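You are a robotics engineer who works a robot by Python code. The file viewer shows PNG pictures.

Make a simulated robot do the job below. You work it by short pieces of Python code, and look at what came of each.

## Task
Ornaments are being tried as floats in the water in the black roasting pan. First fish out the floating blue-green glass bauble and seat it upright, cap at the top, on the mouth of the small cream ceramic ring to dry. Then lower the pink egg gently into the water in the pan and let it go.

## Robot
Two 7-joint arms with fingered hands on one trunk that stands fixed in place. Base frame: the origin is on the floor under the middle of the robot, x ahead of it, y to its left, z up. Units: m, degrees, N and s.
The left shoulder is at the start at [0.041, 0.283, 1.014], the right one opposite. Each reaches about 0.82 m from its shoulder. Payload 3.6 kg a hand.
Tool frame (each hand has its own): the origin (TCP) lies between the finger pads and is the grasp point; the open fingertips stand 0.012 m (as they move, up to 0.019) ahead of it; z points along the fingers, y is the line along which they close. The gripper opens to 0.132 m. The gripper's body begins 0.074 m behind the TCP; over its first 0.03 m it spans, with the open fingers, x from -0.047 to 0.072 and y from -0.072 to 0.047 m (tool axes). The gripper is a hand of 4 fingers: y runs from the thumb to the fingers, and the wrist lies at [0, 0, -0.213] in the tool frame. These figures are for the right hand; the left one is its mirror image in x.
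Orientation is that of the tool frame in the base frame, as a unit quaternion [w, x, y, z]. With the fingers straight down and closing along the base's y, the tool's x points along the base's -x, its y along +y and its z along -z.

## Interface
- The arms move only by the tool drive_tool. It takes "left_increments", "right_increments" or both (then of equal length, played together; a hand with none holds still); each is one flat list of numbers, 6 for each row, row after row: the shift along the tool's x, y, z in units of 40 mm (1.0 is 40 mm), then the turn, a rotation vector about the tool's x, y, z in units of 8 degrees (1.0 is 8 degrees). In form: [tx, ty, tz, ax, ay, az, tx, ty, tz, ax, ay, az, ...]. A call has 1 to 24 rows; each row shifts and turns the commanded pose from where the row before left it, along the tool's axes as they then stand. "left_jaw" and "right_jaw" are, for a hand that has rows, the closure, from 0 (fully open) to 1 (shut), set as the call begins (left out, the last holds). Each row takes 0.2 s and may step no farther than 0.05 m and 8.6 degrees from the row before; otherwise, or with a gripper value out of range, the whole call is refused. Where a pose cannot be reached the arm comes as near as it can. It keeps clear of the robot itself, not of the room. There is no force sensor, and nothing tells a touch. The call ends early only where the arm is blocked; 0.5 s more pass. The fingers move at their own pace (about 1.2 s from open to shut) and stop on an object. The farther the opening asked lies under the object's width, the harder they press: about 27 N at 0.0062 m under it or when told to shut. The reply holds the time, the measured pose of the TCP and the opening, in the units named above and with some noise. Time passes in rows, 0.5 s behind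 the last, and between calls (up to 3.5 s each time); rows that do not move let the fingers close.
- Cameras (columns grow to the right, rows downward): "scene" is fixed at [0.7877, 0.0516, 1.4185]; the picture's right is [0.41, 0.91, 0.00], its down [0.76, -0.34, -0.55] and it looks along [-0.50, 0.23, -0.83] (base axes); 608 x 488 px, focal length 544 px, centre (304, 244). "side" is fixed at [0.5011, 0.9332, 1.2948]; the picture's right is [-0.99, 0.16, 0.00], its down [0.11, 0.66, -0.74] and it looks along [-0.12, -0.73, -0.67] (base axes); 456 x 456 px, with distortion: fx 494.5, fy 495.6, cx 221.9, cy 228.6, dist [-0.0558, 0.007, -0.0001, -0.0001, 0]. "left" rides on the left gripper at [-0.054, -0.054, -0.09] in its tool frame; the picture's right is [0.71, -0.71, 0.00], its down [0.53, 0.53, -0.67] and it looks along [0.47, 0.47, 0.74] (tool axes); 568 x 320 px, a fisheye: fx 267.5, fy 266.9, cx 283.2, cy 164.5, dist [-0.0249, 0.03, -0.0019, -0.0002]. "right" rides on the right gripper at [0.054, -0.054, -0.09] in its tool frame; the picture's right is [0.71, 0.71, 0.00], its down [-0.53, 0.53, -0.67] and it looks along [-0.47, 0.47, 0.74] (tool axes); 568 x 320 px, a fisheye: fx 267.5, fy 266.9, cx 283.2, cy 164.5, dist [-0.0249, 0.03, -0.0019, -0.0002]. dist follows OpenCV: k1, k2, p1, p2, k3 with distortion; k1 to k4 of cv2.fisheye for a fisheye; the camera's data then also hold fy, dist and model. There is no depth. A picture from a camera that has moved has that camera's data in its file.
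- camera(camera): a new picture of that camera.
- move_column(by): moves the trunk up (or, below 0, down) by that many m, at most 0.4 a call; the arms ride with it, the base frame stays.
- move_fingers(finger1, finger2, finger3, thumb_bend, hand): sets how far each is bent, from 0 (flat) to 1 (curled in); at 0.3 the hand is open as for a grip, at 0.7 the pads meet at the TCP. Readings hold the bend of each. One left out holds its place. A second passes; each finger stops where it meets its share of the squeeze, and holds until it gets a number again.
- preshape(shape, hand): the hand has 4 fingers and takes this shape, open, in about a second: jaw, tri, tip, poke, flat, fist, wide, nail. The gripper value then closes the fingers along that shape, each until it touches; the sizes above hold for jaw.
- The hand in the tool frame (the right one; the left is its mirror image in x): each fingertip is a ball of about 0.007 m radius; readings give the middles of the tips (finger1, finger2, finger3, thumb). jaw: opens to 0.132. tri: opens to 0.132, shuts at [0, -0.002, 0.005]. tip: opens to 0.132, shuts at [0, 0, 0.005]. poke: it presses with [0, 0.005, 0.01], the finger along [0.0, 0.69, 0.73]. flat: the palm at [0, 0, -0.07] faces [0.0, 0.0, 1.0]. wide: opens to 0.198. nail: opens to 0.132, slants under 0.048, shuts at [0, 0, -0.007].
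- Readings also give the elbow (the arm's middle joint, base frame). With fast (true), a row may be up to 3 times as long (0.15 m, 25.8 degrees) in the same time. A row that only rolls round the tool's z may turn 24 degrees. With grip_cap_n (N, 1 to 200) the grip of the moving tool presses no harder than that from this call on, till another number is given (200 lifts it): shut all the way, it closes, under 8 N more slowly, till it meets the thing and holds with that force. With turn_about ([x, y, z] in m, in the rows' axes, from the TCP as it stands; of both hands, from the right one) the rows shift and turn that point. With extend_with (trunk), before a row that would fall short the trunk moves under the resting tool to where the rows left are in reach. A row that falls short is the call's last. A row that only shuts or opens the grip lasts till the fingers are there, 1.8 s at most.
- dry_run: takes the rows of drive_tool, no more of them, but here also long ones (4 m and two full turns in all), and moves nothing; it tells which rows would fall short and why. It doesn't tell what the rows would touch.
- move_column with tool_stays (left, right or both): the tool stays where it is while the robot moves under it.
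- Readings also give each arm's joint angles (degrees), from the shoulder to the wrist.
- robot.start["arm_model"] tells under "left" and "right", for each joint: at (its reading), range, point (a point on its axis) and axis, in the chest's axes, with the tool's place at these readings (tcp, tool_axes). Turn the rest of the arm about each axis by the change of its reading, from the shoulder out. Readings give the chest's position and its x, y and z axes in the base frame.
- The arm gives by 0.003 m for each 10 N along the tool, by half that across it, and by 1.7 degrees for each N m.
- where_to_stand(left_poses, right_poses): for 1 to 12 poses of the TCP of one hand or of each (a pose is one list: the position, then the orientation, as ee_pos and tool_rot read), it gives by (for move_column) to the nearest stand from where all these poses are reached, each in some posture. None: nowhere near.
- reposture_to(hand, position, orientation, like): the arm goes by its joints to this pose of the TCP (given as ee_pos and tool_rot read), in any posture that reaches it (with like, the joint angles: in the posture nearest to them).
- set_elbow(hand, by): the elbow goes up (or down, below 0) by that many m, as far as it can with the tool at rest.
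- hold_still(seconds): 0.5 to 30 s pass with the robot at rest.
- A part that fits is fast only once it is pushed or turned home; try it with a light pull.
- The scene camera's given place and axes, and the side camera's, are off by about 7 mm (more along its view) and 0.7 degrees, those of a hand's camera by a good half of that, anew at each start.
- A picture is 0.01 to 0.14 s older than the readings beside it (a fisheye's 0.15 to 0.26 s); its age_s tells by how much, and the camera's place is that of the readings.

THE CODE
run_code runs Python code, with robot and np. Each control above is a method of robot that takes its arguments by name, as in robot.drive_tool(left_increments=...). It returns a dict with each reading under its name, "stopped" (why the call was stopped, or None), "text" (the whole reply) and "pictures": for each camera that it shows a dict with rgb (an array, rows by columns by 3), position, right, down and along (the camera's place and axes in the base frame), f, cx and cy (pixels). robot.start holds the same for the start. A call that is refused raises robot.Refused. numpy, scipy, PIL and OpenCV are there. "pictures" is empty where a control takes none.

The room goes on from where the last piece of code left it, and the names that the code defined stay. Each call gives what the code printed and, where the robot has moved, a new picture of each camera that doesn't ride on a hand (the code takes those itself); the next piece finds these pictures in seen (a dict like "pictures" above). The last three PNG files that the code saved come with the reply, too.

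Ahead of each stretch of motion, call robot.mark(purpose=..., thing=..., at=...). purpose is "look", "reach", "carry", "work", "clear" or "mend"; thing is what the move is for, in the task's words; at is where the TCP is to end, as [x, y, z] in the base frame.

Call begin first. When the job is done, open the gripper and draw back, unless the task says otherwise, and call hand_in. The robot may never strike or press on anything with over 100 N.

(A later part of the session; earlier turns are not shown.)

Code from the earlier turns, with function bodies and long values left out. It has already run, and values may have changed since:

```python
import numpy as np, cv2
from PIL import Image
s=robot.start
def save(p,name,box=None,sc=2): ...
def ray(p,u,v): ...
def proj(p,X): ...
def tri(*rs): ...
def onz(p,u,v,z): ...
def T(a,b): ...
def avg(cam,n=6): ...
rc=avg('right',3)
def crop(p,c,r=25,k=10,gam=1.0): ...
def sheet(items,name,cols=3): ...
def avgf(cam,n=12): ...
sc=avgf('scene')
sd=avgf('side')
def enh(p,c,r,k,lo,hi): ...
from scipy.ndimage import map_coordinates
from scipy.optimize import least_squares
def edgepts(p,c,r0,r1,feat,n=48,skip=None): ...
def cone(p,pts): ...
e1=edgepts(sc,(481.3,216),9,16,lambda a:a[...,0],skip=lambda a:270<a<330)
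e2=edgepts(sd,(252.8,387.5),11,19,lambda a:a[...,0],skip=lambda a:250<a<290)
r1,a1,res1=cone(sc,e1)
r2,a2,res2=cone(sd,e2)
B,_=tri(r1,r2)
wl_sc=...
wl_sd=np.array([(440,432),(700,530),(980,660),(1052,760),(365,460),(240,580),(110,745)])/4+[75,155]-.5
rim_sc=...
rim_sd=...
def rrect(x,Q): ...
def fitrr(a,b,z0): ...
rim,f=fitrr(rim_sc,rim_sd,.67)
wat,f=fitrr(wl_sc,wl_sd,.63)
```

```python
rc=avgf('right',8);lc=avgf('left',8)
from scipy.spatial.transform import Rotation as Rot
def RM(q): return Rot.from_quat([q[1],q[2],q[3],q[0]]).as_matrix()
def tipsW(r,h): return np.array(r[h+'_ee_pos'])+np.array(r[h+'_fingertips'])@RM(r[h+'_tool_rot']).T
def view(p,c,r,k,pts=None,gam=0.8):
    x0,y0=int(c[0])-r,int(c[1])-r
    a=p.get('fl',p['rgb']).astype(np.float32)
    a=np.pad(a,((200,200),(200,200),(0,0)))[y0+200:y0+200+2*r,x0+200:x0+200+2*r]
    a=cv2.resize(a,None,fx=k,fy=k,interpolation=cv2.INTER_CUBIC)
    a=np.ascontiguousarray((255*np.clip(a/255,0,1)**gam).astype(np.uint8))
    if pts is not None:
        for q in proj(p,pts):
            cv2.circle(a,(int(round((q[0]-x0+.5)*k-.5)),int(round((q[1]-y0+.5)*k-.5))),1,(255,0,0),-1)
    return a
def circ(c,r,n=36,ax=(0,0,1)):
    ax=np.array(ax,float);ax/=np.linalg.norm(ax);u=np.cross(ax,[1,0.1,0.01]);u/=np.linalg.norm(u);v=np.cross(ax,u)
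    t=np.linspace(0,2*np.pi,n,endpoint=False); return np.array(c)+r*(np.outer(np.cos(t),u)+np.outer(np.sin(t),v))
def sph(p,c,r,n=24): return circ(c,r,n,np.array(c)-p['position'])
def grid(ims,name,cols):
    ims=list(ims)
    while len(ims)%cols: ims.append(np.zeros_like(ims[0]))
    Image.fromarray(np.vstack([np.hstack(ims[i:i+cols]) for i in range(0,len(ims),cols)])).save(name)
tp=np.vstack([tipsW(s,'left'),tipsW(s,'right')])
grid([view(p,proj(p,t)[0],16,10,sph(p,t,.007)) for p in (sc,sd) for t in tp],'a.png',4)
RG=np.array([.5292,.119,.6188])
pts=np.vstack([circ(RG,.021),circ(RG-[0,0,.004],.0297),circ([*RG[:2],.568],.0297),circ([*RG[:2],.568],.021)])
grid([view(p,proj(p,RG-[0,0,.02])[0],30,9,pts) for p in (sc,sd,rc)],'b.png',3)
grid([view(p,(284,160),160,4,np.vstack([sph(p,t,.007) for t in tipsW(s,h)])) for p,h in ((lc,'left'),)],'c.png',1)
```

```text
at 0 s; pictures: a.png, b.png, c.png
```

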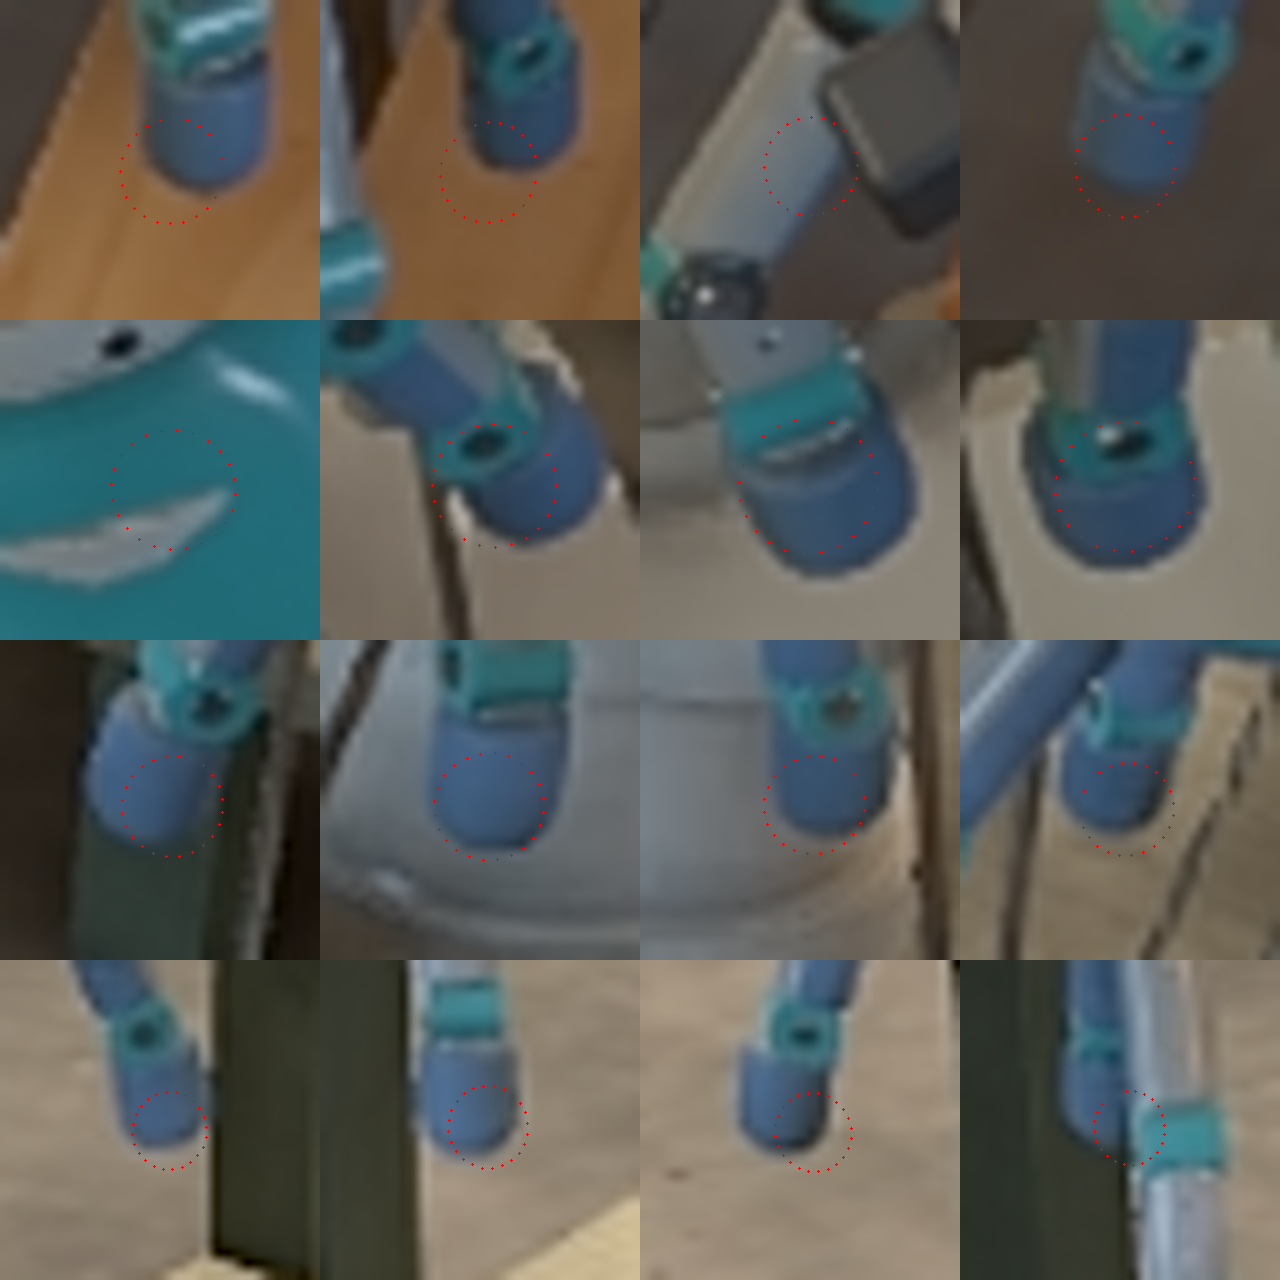

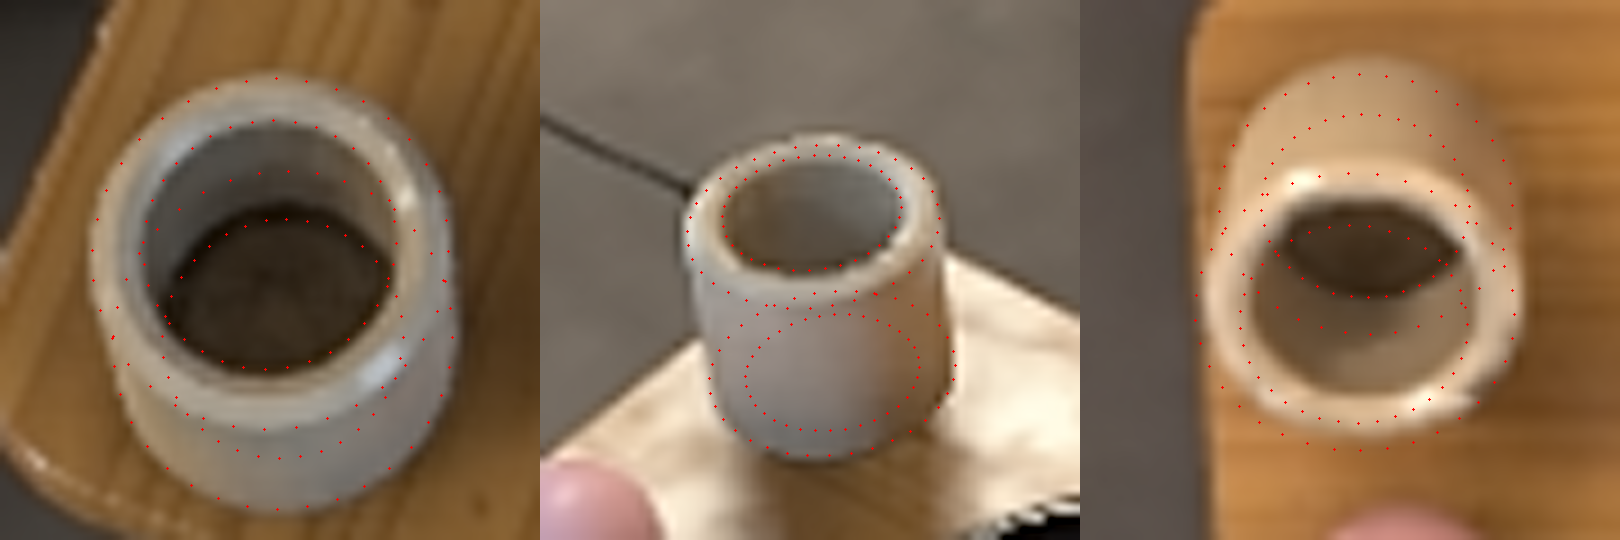

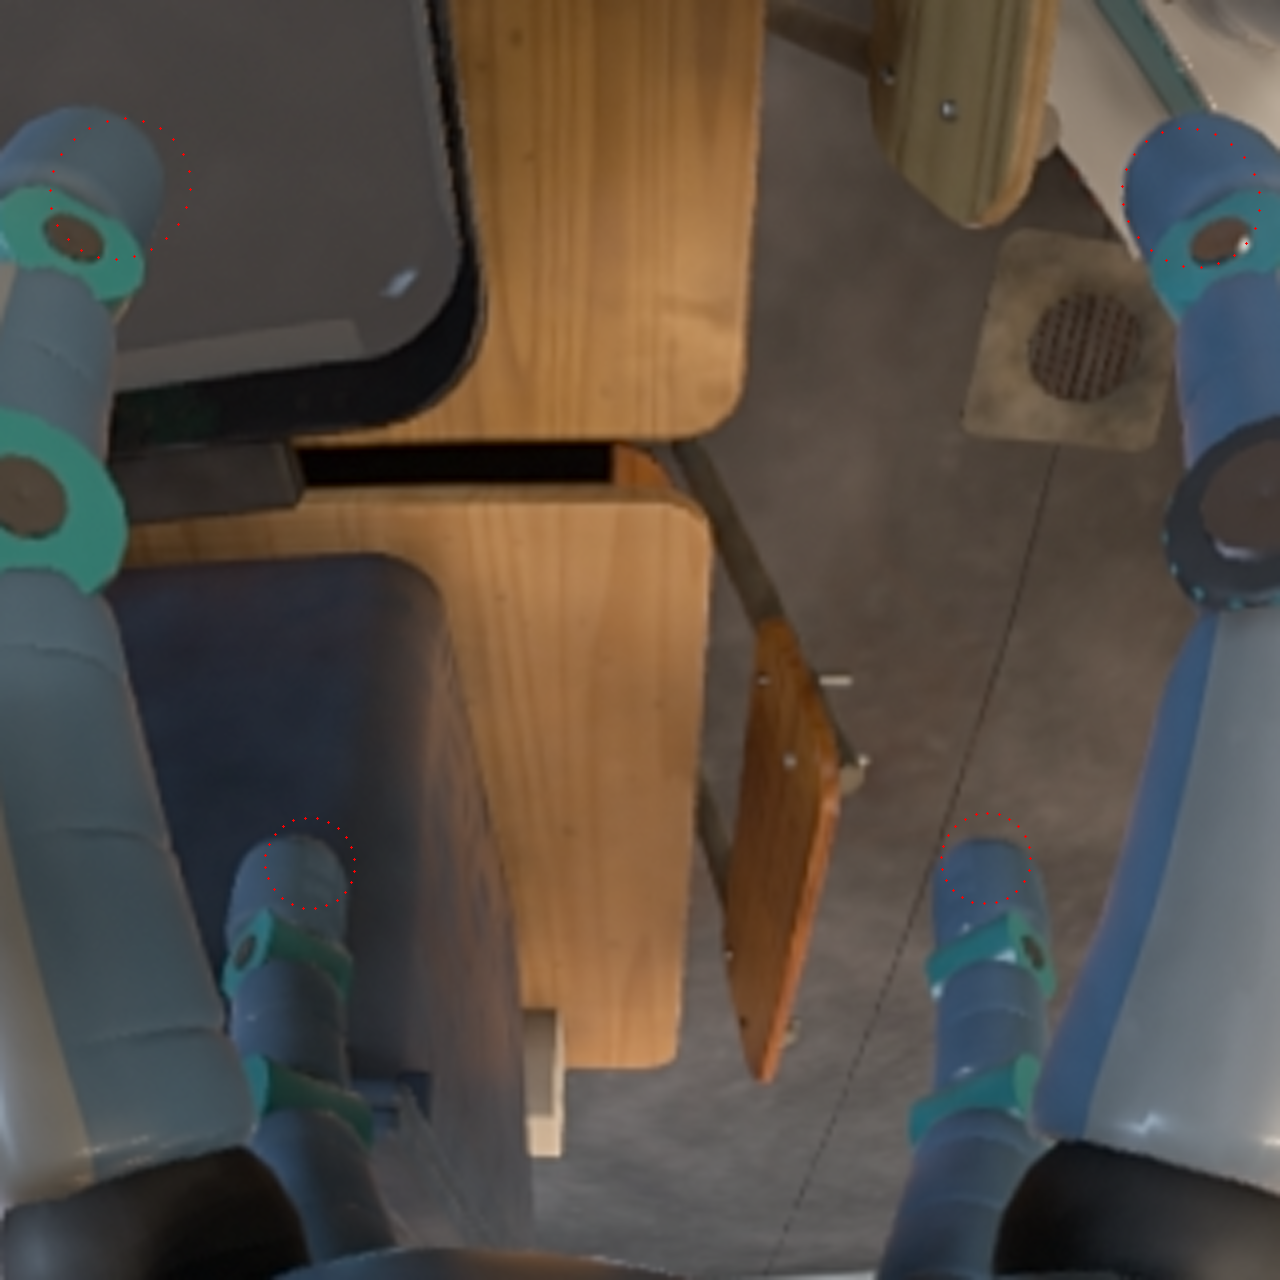

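```python
from scipy.spatial.transform import Slerp
from scipy.interpolate import CubicSpline, PchipInterpolator
DOWN=np.diag([-1.,1,-1])
def yawR(a): return Rot.from_euler('z',a,degrees=True).as_matrix()@DOWN
def Q(R): x=Rot.from_matrix(R).as_quat(); return [float(x[3]),float(x[0]),float(x[1]),float(x[2])]
cmd={h:(np.array(s[h+'_ee_pos']),DOWN.copy()) for h in ('left','right')}
def rows(h,poses):
    p,R=cmd[h];out=[]
    for p2,R2 in poses:
        out+=list(R.T@(p2-p)/0.04)+list(Rot.from_matrix(R.T@R2).as_rotvec(degrees=True)/8); p,R=p2,R2
    return [float(v) for v in out]
def path(h,pts,n,R1=None,rot_span=(0,1),ease=True):
    p0,R0=cmd[h]; W=np.array([p0]+[np.array(q,float) for q in pts])
    L=np.r_[0,np.cumsum(np.linalg.norm(np.diff(W,axis=0),axis=1)+1e-9)]
    f=PchipInterpolator(L/L[-1],W); t=np.arange(1,n+1)/n
    u=(0.35*t+0.65*(3*t**2-2*t**3)) if ease else t
    R1=R0 if R1 is None else R1; sl=Slerp([0,1],Rot.from_matrix([R0,R1]))
    w=np.clip((u-rot_span[0])/(rot_span[1]-rot_span[0]),0,1)
    return [(f(a),sl(b).as_matrix()) for a,b in zip(u,w)]
d=robot.dry_run(left_increments=rows('left',path('left',[(.397,.571,.74),(.397,.571,.654)],12)))
print(d)
d=robot.dry_run(left_increments=rows('left',path('left',[(.397,.571,.74),(.397,.571,.654),(.397,.571,.74),(.529,.119,.72),(.529,.119,.635),(.529,.119,.70),(.59,.194,.68),(.59,.194,.596)],24,ease=False)),right_increments=rows('right',[(np.array([.35,-.09,.84]),DOWN)]*24))
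print(d['text'])
print(robot.where_to_stand(left_poses=[[.397,.571,.654]+Q(DOWN),[.529,.119,.635]+Q(DOWN),[.59,.194,.596]+Q(DOWN)]))
```

```text
{'stopped': None, 'text': 'every row is in reach\nleft fingertips at the last pose, as now bent (base frame): [[0.469, 0.572, 0.651], [0.396, 0.645, 0.651], [0.323, 0.571, 0.651], [0.396, 0.499, 0.651]]', 'every row is in reach': '', 'left fingertips at the last pose, as now bent (base frame)': [[0.469, 0.572, 0.651], [0.396, 0.645, 0.651], [0.323, 0.571, 0.651], [0.396, 0.499, 0.651]], 'pictures': {}}
every row is in reach
left fingertips at the last pose, as now bent (base frame): [[0.662, 0.195, 0.593], [0.589, 0.268, 0.593], [0.516, 0.195, 0.593], [0.59, 0.122, 0.593]]
right fingertips at the last pose, as now bent (base frame): [[0.278, -0.09, 0.836], [0.35, -0.018, 0.836], [0.422, -0.09, 0.836], [0.35, -0.163, 0.836]]
{'stopped': None, 'text': 'by: -0.2', 'by': -0.2, 'pictures': {}}
at 0 s; pictures: scene, side
```

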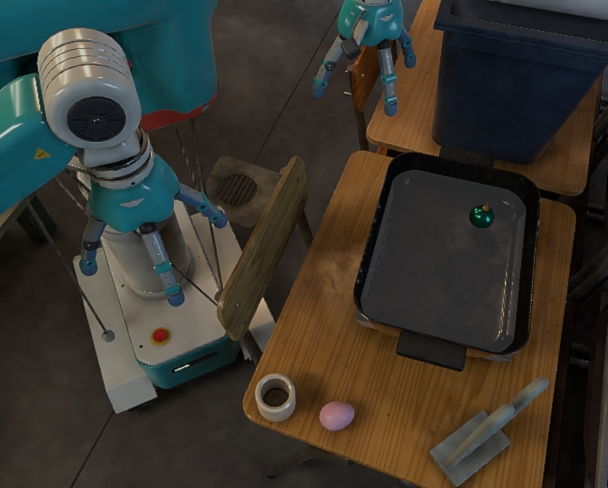

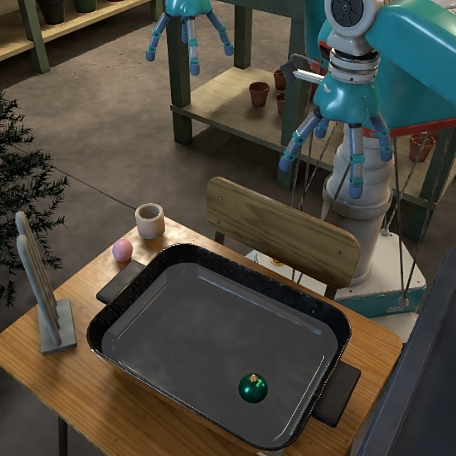

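```python
print('bench leg',onz(sd,475/2.6,372/2.6,0),onz(sd,740/2.6,488/2.6,0))
def go(L=None,Rr=None,**kw):
    a={}
    if L is not None: a['left_increments']=rows('left',L)
    if Rr is not None: a['right_increments']=rows('right',Rr)
    r=robot.drive_tool(**a,**kw)
    if L is not None: cmd['left']=L[-1]
    if Rr is not None: cmd['right']=Rr[-1]
    show(r); return r
def show(r):
    global last; last=r
    print('stopped',r['stopped'])
    for k in ('t','left_ee_pos','left_tool_rot','left_width','left_bend','left_fingertips','left_joint angles','left_elbow','right_ee_pos','right_elbow','chest position'): print(k,r.get(k))
robot.mark(purpose='reach',thing='blue-green glass bauble',at=[.396,.570,.755])
r=go(path('left',[(.34,.50,.85),(.396,.570,.755)],11),path('right',[(.35,-.09,.84)],11),left_jaw=0.39)
lc1=avgf('left',5)
grid([view(lc1,(284,160),160,4,sph(lc1,B,.0215))],'a.png',1)
```

```text
bench leg [ 0.369  -1.1095  0.    ] [-0.0285 -0.6907  0.    ]
stopped None
t 3.5
left_ee_pos [0.3971, 0.5693, 0.7556]
left_tool_rot [-0.001, -0.002, 1.0, 0.001]
left_width 0.0806
left_bend [0.46, 0.46, 0.46, 0.46]
left_fingertips [[-0.0476, 0.0, 0.0046], [0.0001, 0.0471, 0.0052], [0.0472, 0.0004, 0.0047], [-0.0008, -0.0472, 0.0065]]
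left_joint angles [17.1, 85.9, -14.7, 93.6, -94.0, 86.2, -80.2]
left_elbow [0.1067, 0.5898, 0.992]
right_ee_pos [0.3492, -0.0901, 0.8424]
right_elbow [0.3607, -0.3755, 1.0228]
chest position [0.0219, -0.0009, 1.0159]
at 3 s; pictures: scene, side, a.png
```

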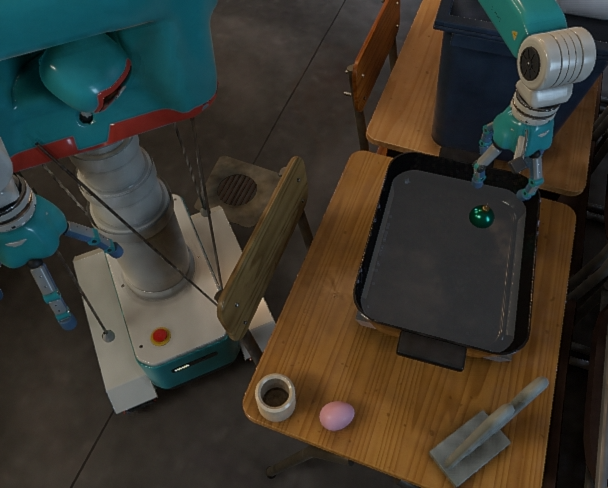

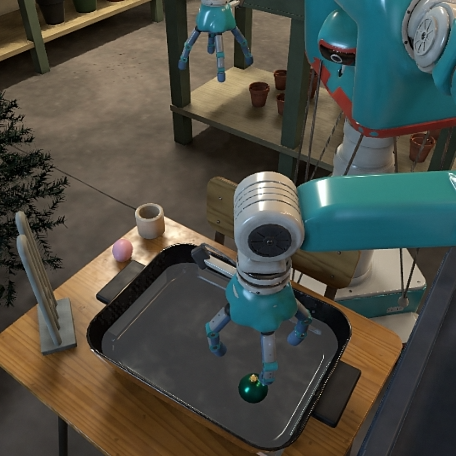

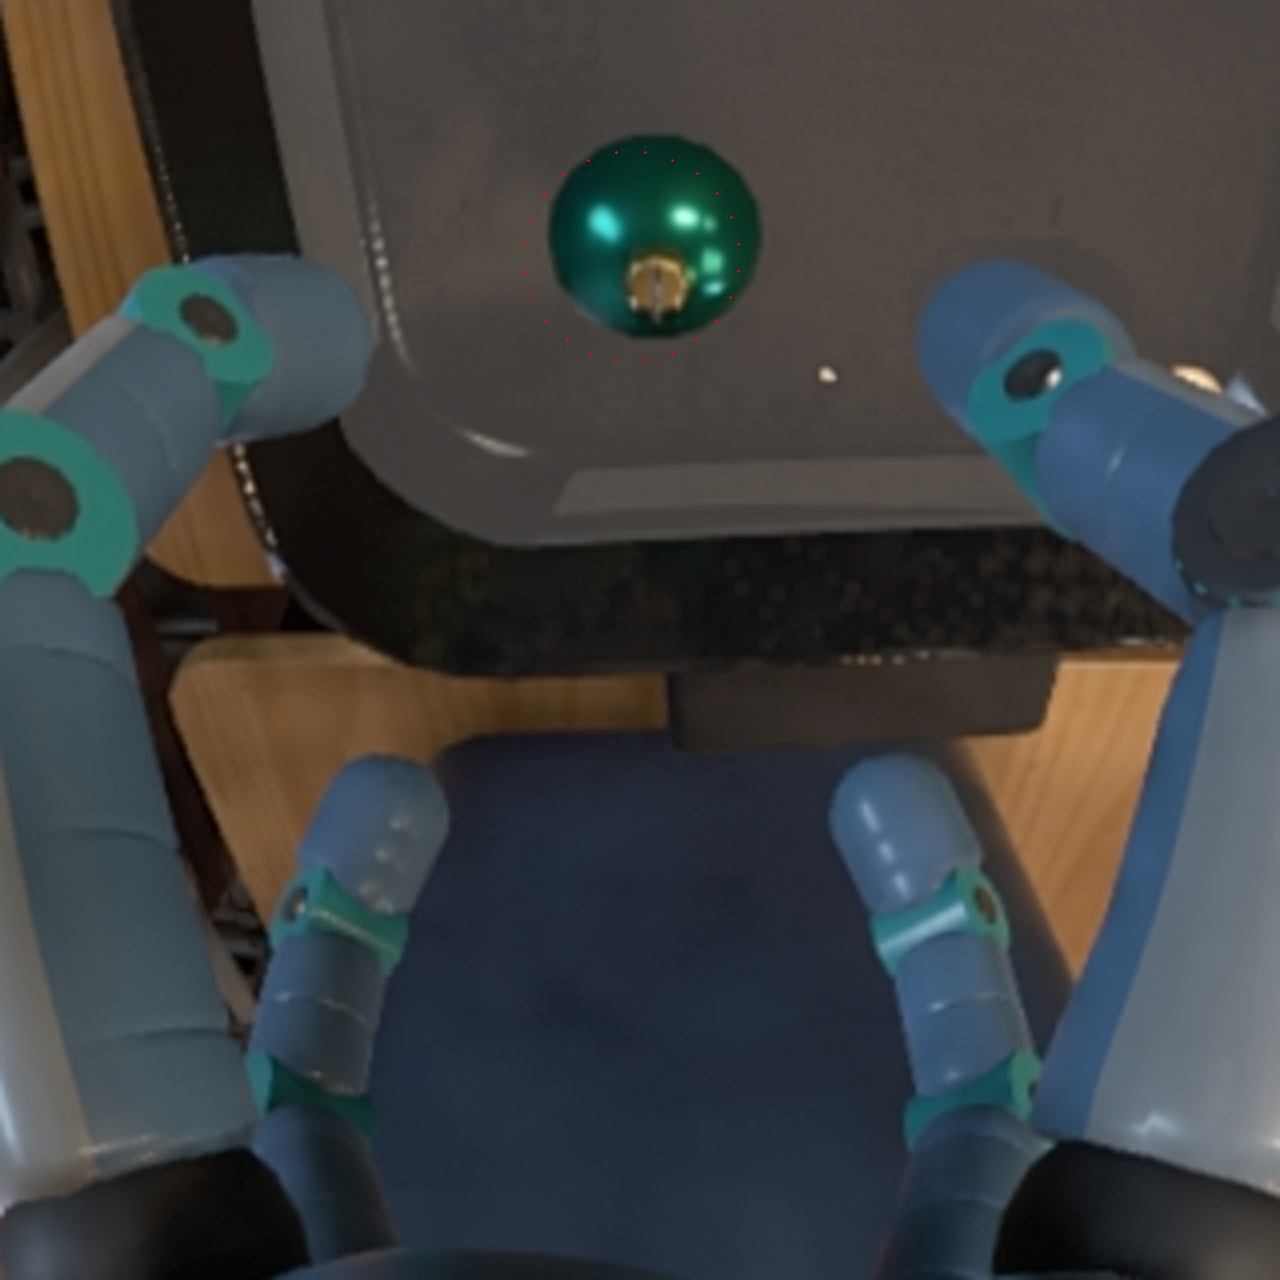

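```python
r1_=last
sc1=avgf('scene',6);sd1=avgf('side',6);rc1=avgf('right',6)
tp=tipsW(r1_,'left');tr=tipsW(r1_,'right')
its=[(sc1,t) for t in tp]+[(sc1,t) for t in tr]+[(sd1,t) for t in tp]+[(sd1,t) for t in tr]
grid([view(p,proj(p,t)[0],16,10,sph(p,t,.008)) for p,t in its],'a.png',4)
def full(p,name,k=2.5,pts=None,gam=.8):
    a=cv2.resize(p.get('fl',p['rgb']).astype(np.float32),None,fx=k,fy=k,interpolation=cv2.INTER_CUBIC)
    a=np.ascontiguousarray((255*np.clip(a/255,0,1)**gam).astype(np.uint8))
    if pts is not None:
        for q in proj(p,pts): cv2.circle(a,(int(round((q[0]+.5)*k-.5)),int(round((q[1]+.5)*k-.5))),1,(255,0,0),-1)
    Image.fromarray(a).save(name)
full(rc1,'b.png',2.5,np.vstack([sph(rc1,t,.008) for t in tr]))
full(lc,'c.png',2.5,np.vstack([sph(lc,[.1635,.56,.88],.005)]))
```

```text
at 3 s; pictures: a.png, b.png, c.png
```

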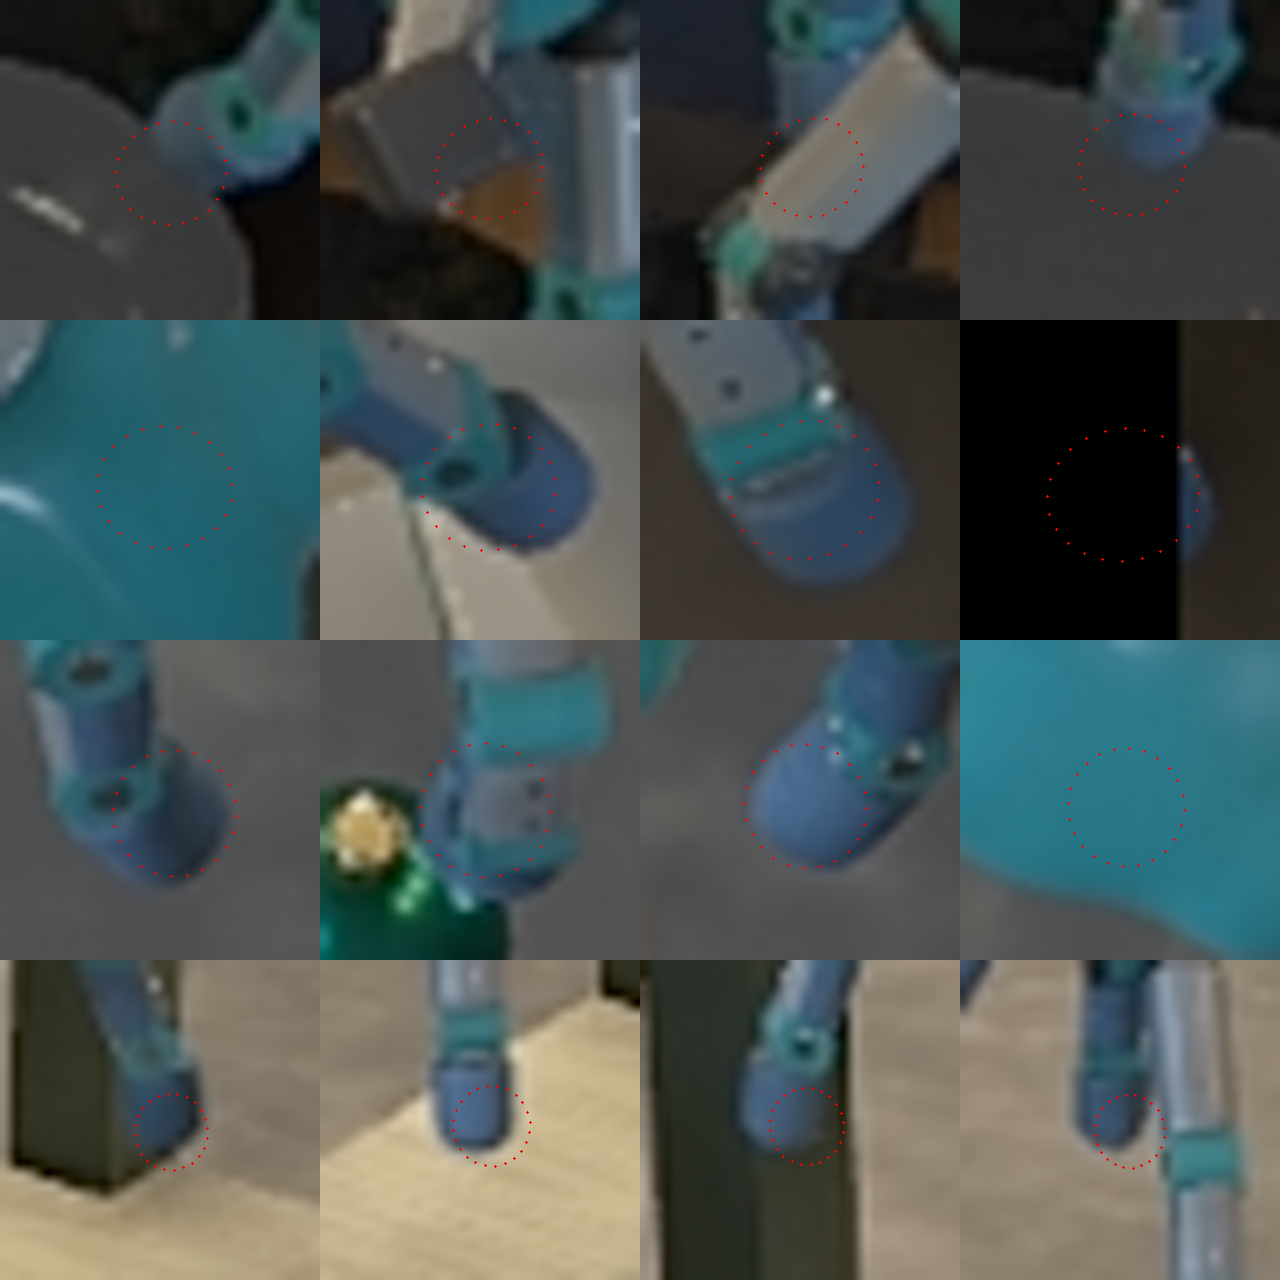

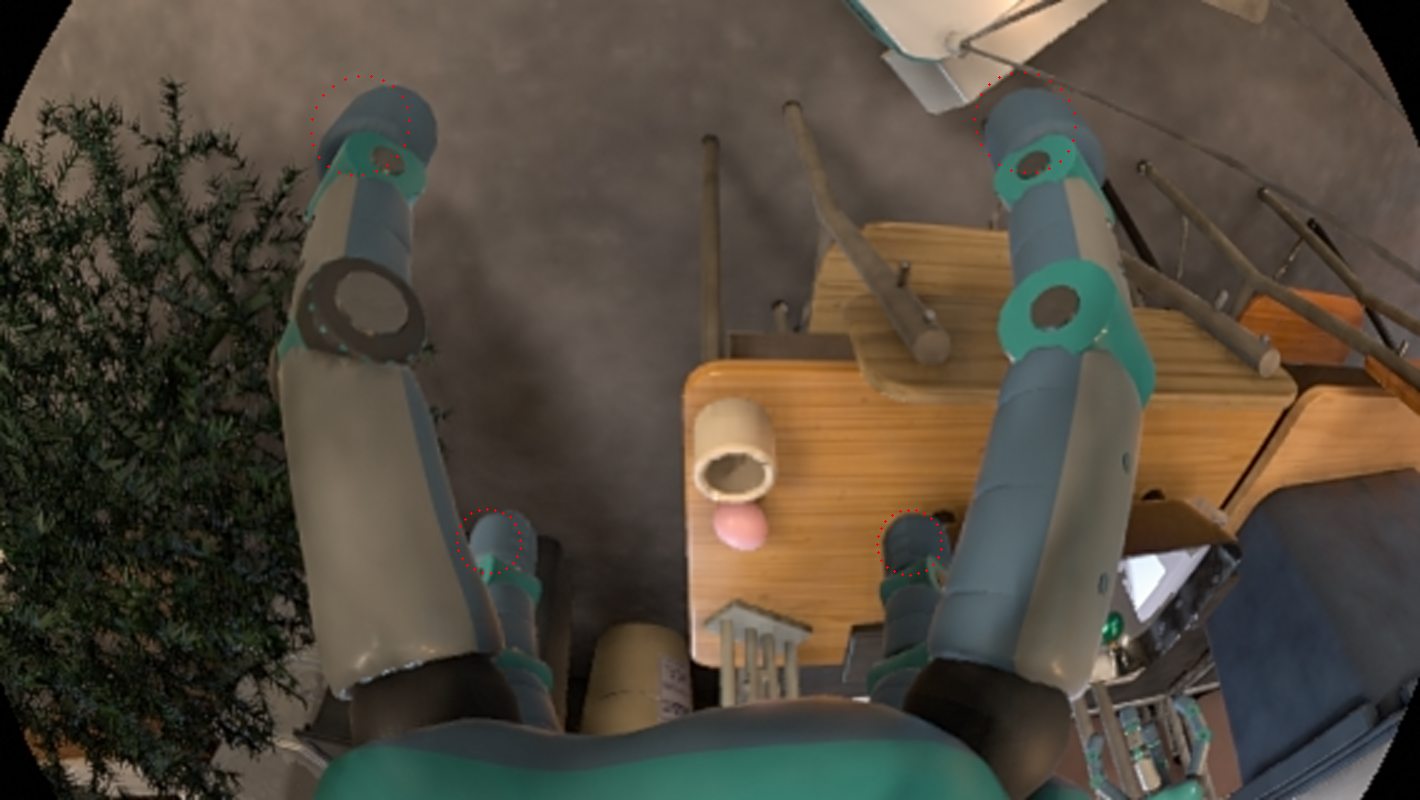

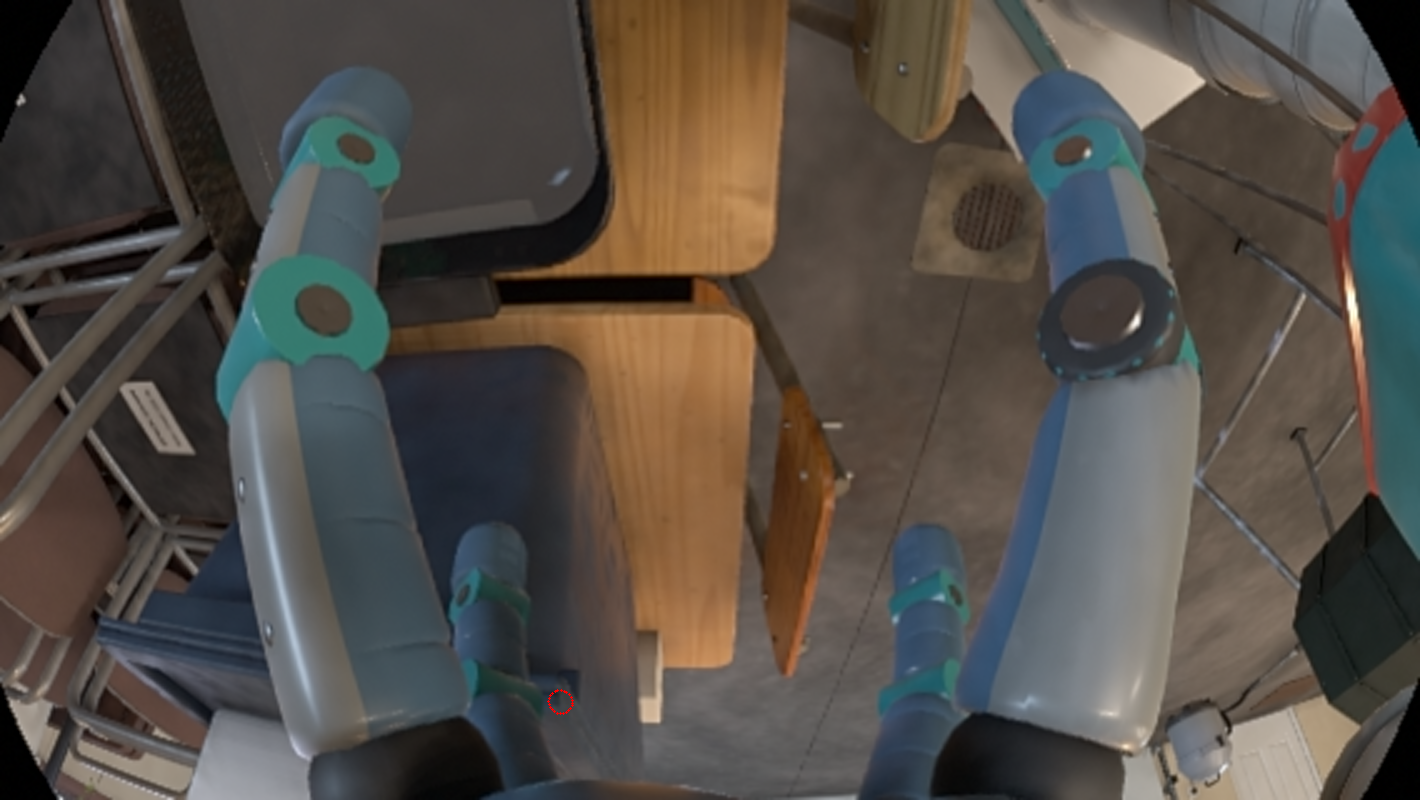

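```python
def tag(p,name,r=None):
    p['name']=name
    if r is not None: p['Rt']=RM(r[name+'_tool_rot'])
    return p
for p in (sc,sc1): tag(p,'scene')
for p in (sd,sd1): tag(p,'side')
tag(lc,'left',s);tag(rc,'right',s);tag(lc1,'left',r1_);tag(rc1,'right',r1_)
CI={'scene':0,'side':6,'left':12,'right':18}
def corr(p,x):
    e=x[CI[p['name']]:CI[p['name']]+6]; A=np.array([p['right'],p['down'],p['along']],float)
    A2=Rot.from_rotvec(e[3:]).as_matrix()@A
    q=dict(p); q['position']=np.array(p['position'])+e[:3]@A; q['right'],q['down'],q['along']=A2; return q
tipobs=[]
def addtip(p,r,h,i,off=None,px=None,sg=0.8):
    if px is None: px=proj(p,tipsW(r,h)[i])[0]+off
    tipobs.append((p,r,h,i,np.array(px,float),sg))
for p,r,L in ((sc,s,[('left',0,(3.7,-3.8)),('left',1,(3.2,-5.6)),('left',3,(.9,-2.8)),('right',1,(3.4,-.8)),('right',2,(2,1.4)),('right',3,(-.6,.6))]),
 (sd,s,[('left',0,(-2.7,-1.4)),('left',1,(.5,-1.6)),('left',2,(1.5,-2.2)),('left',3,(-1.3,-2.6)),('right',0,(-.8,-2.1)),('right',1,(-2,-1.7)),('right',2,(-3.2,-2.2))]),
 (sc1,r1_,[('left',0,(3.4,-4.4)),('left',3,(2.6,-4.9)),('right',1,(3.8,.1)),('right',2,(2.1,1.9))]),
 (sd1,r1_,[('left',0,(-1.3,.8)),('left',2,(.9,0)),('right',0,(-.5,-1.6)),('right',1,(-1.6,-1.3)),('right',2,(-2.7,-1.2)),('right',3,(-1.8,-1.9))])):
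    for h,i,o in L: addtip(p,r,h,i,off=o)
for i,q in ((3,(388,134)),(0,(1034,135)),(2,(505,543)),(1,(915,544))): addtip(rc1,r1_,'right',i,px=np.array(q)/2.5-.5,sg=2)
for i,q in ((0,(360,117)),(3,(1062,120)),(1,(491,557)),(2,(928,559))): addtip(lc,s,'left',i,px=np.array(q)/2.5-.5,sg=2)
for i,q in ((0,(290,340)),(3,(998,340)),(1,(390,812)),(2,(888,812))): addtip(lc1,r1_,'left',i,px=np.array(q)/4+[124,0]-.5,sg=2)
a_=lambda q,k,o=(0,0): np.array(q,float)/k+o-.5
pts={'screwU':[(sc,a_((716,432),2.4)),(sd,a_((881,657),2.6)),(lc,a_((947,108),4,(124,0)))],
'screwL':[(sc,a_((726,483),2.4)),(sd,a_((863,718),2.6)),(lc,a_((888,76),4,(124,0)))],
'screwR':[(sc,a_((569,732),2.4)),(sd,a_((573,515),2.6))],
'cap':[(sc,(485.3,207.5)),(sd,(253.1,377.9)),(lc1,a_((657,285),4,(124,0)))],
'ball':[(sc,(481.3,216.6)),(sd,(252.8,387.9)),(lc1,a_((655,236),4,(124,0)))],
'ring':[(sc,(274.5,392.2)),(sd,(148.8,211.7)),(rc,(270,99.5)),(rc1,a_((735,475),2.5))],
'egg':[(sc,(336.5,415.6)),(sd,(122,250)),(rc,(276,134.9)),(rc1,a_((740,524),2.5))],
'drain':[(sc,a_((568,456),2.4)),(lc,a_((1086,346),4,(124,0)))],
'h1':[(sc,a_((953,848),2.4)),(sd,a_((345,677),2.6)),(rc,a_((651,362),2))],
'h2':[(sc,a_((1112,887),2.4)),(sd,a_((251,770),2.6)),(rc,a_((648,428),2))]}
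def BA():
    names=list(pts); X0=np.array([tri(*[ray(p,*q) for p,q in pts[n]])[0] for n in names])
    def f(x):
        o=[]
        for p,r,h,i,px,sg in tipobs:
            t=np.array(r[h+'_fingertips'][i],float); k=24 if r[h+'_width']>.11 else 25
            t=t+np.r_[t[:2]/np.linalg.norm(t[:2])*x[k],x[26]]
            o+=list((proj(corr(p,x),np.array(r[h+'_ee_pos'])+RM(r[h+'_tool_rot'])@t)[0]-px)/sg)
        for j,n in enumerate(names):
            for p,q in pts[n]: o+=list((proj(corr(p,x),x[27+3*j:30+3*j])[0]-q)/(1.2 if n[0]=='h' else .6))
            if n=='drain': o.append(x[29+3*j]/.003)
        sg=np.r_[[.004,.004,.007,.008,.008,.008]*2,[.003,.003,.004,.005,.005,.005]*2,.003,.003,.0015]
        return np.r_[o,x[:27]/sg]
    r=least_squares(f,np.r_[np.zeros(27),X0.ravel()],x_scale=.003,loss='soft_l1')
    C=np.linalg.inv(r.jac.T@r.jac); sd_=np.sqrt(np.diag(C))
    print('rms',np.sqrt(np.mean(r.fun**2)),'max',np.abs(r.fun).max()); print(r.x[:24].reshape(4,6),r.x[24:27])
    for j,n in enumerate(names): print(n,r.x[27+3*j:30+3*j],sd_[27+3*j:30+3*j])
    return r.x,{n:r.x[27+3*j:30+3*j] for j,n in enumerate(names)}
XC,W=BA()
e3=edgepts(lc1,(287.3,58.5),20,32,lambda a:a[...,0]-a[...,1]*0.5)
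for p,e in ((sc,e1),(sd,e2),(lc1,e3)):
    rr,an,res=cone(corr(p,XC),e); print(2*np.sin(an)*np.linalg.norm(W['ball']-rr[0]),res.round(1))
```

```text
rms 0.6619054782101383 max 2.9232205434810226
[[-0.0005 -0.0027  0.0056  0.0071  0.0042 -0.0085]
 [ 0.0029  0.0002  0.007   0.0009  0.0014 -0.005 ]
 [-0.0006 -0.0036  0.0029  0.0018 -0.0035 -0.0038]
 [-0.003   0.     -0.0067 -0.0023 -0.0002  0.002 ]] [ 0.0018  0.0007 -0.0003]
screwU [0.1776 0.3086 0.6256] [0.0014 0.0011 0.0024]
screwL [0.1831 0.3139 0.5658] [0.0014 0.0012 0.0026]
screwR [0.3742 0.1118 0.6277] [0.0013 0.0011 0.0024]
cap [0.3962 0.5647 0.6619] [0.0008 0.0007 0.002 ]
ball [0.396  0.5648 0.6345] [0.0008 0.0007 0.0021]
ring [0.527  0.1136 0.6114] [0.001  0.0008 0.002 ]
egg [0.5893 0.1877 0.5797] [0.0011 0.0009 0.0021]
drain [-0.3488  0.3059  0.0005] [0.0051 0.0035 0.003 ]
h1 [0.5612 0.2956 0.6548] [0.0014 0.0017 0.0029]
h2 [0.6236 0.3703 0.6576] [0.0014 0.0015 0.0027]
0.041612573441303986 [ 0.1  0.5  0.   0.2  0.2  0.4  0.3  0.3  0.2  0.2 -0.1 -0.4 -0.5 -0.5
 -0.3 -0.3 -0.4 -0.4 -0.3 -0.1 -0.   0.3  0.3  0.5  0.5  0.5  0.5  0.2
  0.2  0.  -2.6 -0.1 -0.  -0.2 -0.2  0.  -0.1 -0.1 -0.2 -0.1 -0.2]
0.042466174763650125 [ 0.2  0.3  0.3  0.2  0.3  0.   0.1 -0.  -0.1 -0.1 -0.  -0.3 -0.2 -0.3
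  0.  -0.2 -0.1 -0.1  0.   0.2  0.1  0.3  0.2 -0.1  0.5  0.1  0.  -0.1
  0.3  0.1 -0.1 -0.3 -0.2 -0.1  0.1  0.  -0.1 -0.2 -0.3 -0.2  0.1 -0.1
  0.2]
0.04242112029827041 [ 0.5 -0.1  0.   0.2 -0.3 -0.4  0.1  0.1  0.  -0.1 -0.2  0.  -0.3  0.
  0.1 -0.1 -0.3 -0.7 -0.6 -0.3 -0.   0.4  0.1  0.3  0.2  0.4  0.3  0.2
  0.1  0.2 -0.3 -0.1 -0.  -0.1 -0.1 -0.2 -0.5 -0.2  0.  -0.3  0.1 -0.1
 -0.   0.3  0.2  0.2  0.1  0. ]
at 3 s; pictures: none, as the robot has not moved
```

```python
C=lambda p: corr(p,XC)
sc0,sd0=sc,sd
sc,sd=C(sc0),C(sd0)
rim,f=fitrr(rim_sc,rim_sd,.67);print('rim',rim)
wat,f=fitrr(wl_sc,wl_sd,.63);print('water',wat)
sc,sd=sc0,sd0
def cutres(x,p,e):
    c,R,zw=x[:3],x[3],x[4];o=[]
    for q in e:
        O,d=ray(p,*q); t=(c-O)@d; tw=(zw-O[2])/d[2]; t=min(t,tw)
        o.append((np.linalg.norm(O+t*d-c)-R))
    return np.array(o)
def f(x): return np.concatenate([cutres(np.r_[x[:3]+x[5+3*i:8+3*i],x[3:4],x[4]+x[7+3*i]],C(p),e)/sg for i,(p,e,sg) in enumerate(((sc,e1,4e-4),(sd,e2,3e-4),(lc1,e3,2e-4)))]+[x[5:]/.0005])
for zw in (.625,.632,.64):
    r=least_squares(f,np.r_[W['ball'],.0215,zw,np.zeros(9)],loss='soft_l1',x_scale=.001); print(r.x[:5],r.cost)
grid([view(C(rc1),proj(C(rc1),W['ball'])[0],20,16,sph(C(rc1),r.x[:3],r.x[3])),view(C(lc1),proj(C(lc1),W['ball'])[0],40,8,sph(C(lc1),r.x[:3],r.x[3]))],'a.png',2)
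Image.fromarray(enh(lc1,(287,62),60,8,45,85)).save('b.png')
```

```text
rim [ 0.4318  0.4728 -0.7053  0.1779  0.1342  0.0463  0.6648]
water [ 0.4312  0.4731 -0.7158  0.1674  0.1219  0.0517  0.6309]
[0.3961 0.565  0.6337 0.0213 0.6297] 46.13298853444968
[0.3961 0.565  0.6337 0.0213 0.6297] 46.13298853744821
[0.3961 0.565  0.6337 0.0213 0.6297] 46.13298855395962
at 3 s; pictures: a.png, b.png
```

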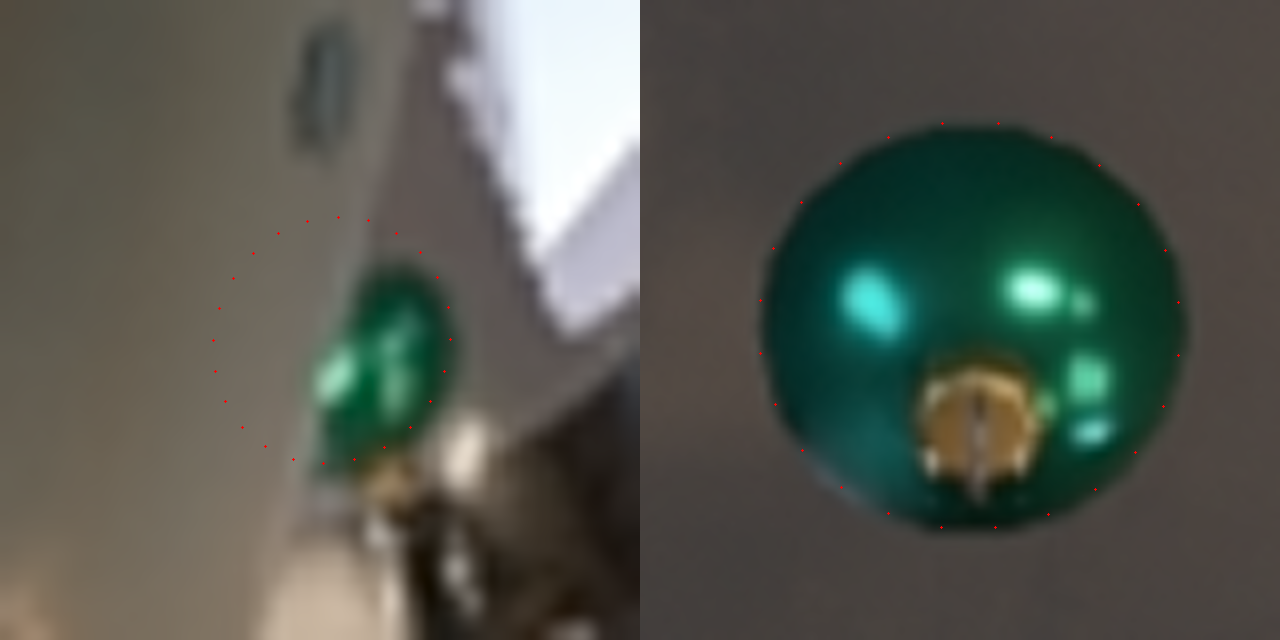

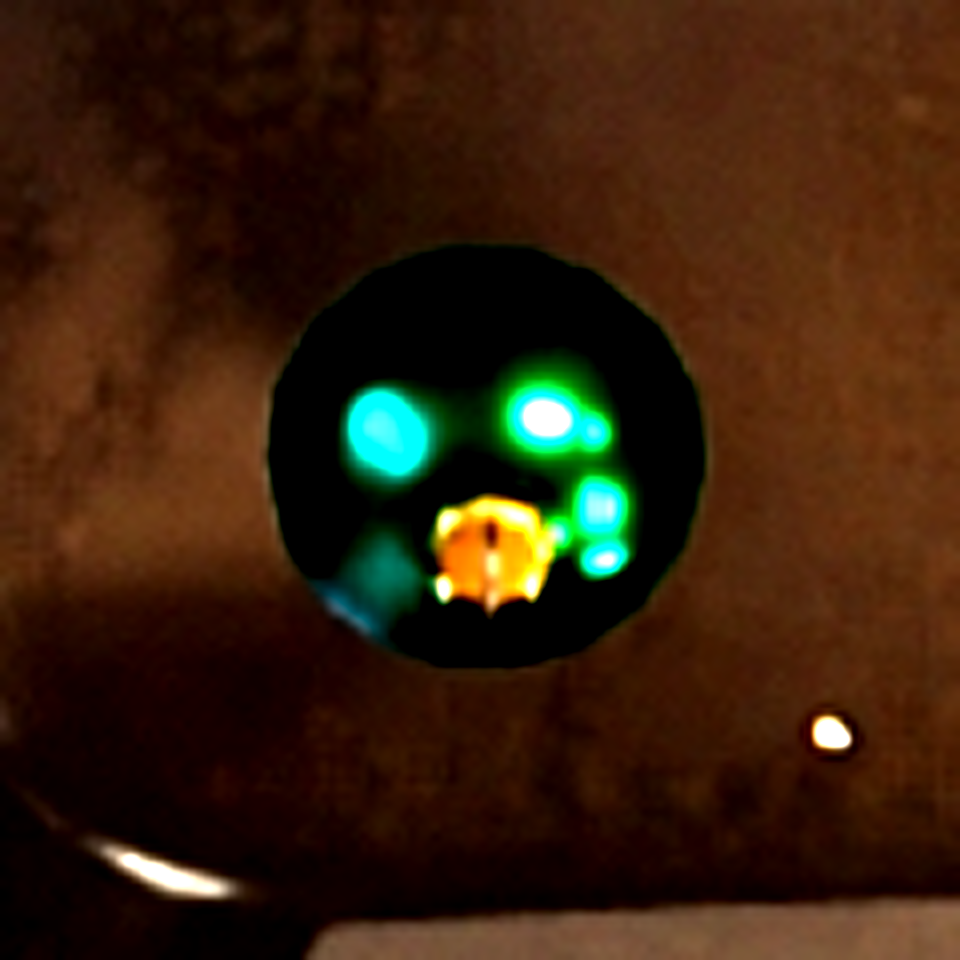

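```python
BALL=r.x[:3].copy()
def binclear(el,tcp):
    w=np.array(tcp)+[0,0,.213]; el=np.array(el); sh=np.array([.041,.283,1.014])
    A=np.vstack([w+(el-w)*t for t in np.linspace(0,1,30)]+[sh+(el-sh)*t for t in np.linspace(0,1,30)])
    c=np.array([.16,.556,.88]);E=np.vstack([c+t*np.array([.707,.707,0]) for t in np.linspace(0,.4,40)]+[c+t*np.array([-.707,.707,0]) for t in np.linspace(0,.4,40)])
    return np.linalg.norm(A[:,None]-E[None],axis=2).min()
print('now',binclear(last['left_elbow'],last['left_ee_pos']))
robot.mark(purpose='reach',thing='blue-green glass bauble',at=[.396,.565,.637])
r=robot.set_elbow(hand='left',by=0.12);show(r)
print('clear',binclear(r['left_elbow'],r['left_ee_pos']))
if r['left_elbow'][2]>1.07:
    r=go(path('left',[(.3955,.565,.68)],5))
    print('clear',binclear(r['left_elbow'],r['left_ee_pos']))
r2_=r
lc2=tag(avgf('left',5),'left',r)
grid([view(C(lc2),(284,160),160,4,sph(C(lc2),BALL,.0213))],'a.png',1)
```

```text
now 0.10490167441114759
stopped None
t 6.2
left_ee_pos [0.397, 0.5694, 0.7556]
left_tool_rot [-0.001, -0.002, 1.0, 0.001]
left_width 0.0806
left_bend [0.46, 0.46, 0.46, 0.46]
left_fingertips [[-0.0476, 0.0, 0.0046], [0.0001, 0.0471, 0.0052], [0.0472, 0.0004, 0.0047], [-0.0008, -0.0472, 0.0065]]
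left_joint angles [92.9, 99.6, -113.9, 95.5, -74.1, 60.4, -83.3]
left_elbow [0.1362, 0.5739, 1.107]
right_ee_pos [0.3491, -0.09, 0.8421]
right_elbow [0.3607, -0.3736, 1.022]
chest position [0.0232, 0.0006, 1.0142]
clear 0.16519340352321268
stopped None
t 7.7
left_ee_pos [0.3941, 0.5647, 0.6826]
left_tool_rot [-0.001, -0.002, 1.0, 0.001]
left_width 0.0806
left_bend [0.46, 0.46, 0.46, 0.46]
left_fingertips [[-0.0476, 0.0, 0.0046], [0.0001, 0.0471, 0.0052], [0.0472, 0.0004, 0.0047], [-0.0008, -0.0472, 0.0065]]
left_joint angles [83.3, 92.5, -115.3, 92.3, -74.2, 48.8, -82.2]
left_elbow [0.1697, 0.5674, 1.082]
right_ee_pos [0.3491, -0.09, 0.8422]
right_elbow [0.3607, -0.3736, 1.022]
chest position [0.0231, 0.0006, 1.0142]
clear 0.13093931486145002
at 8 s; pictures: scene, side, a.png
```

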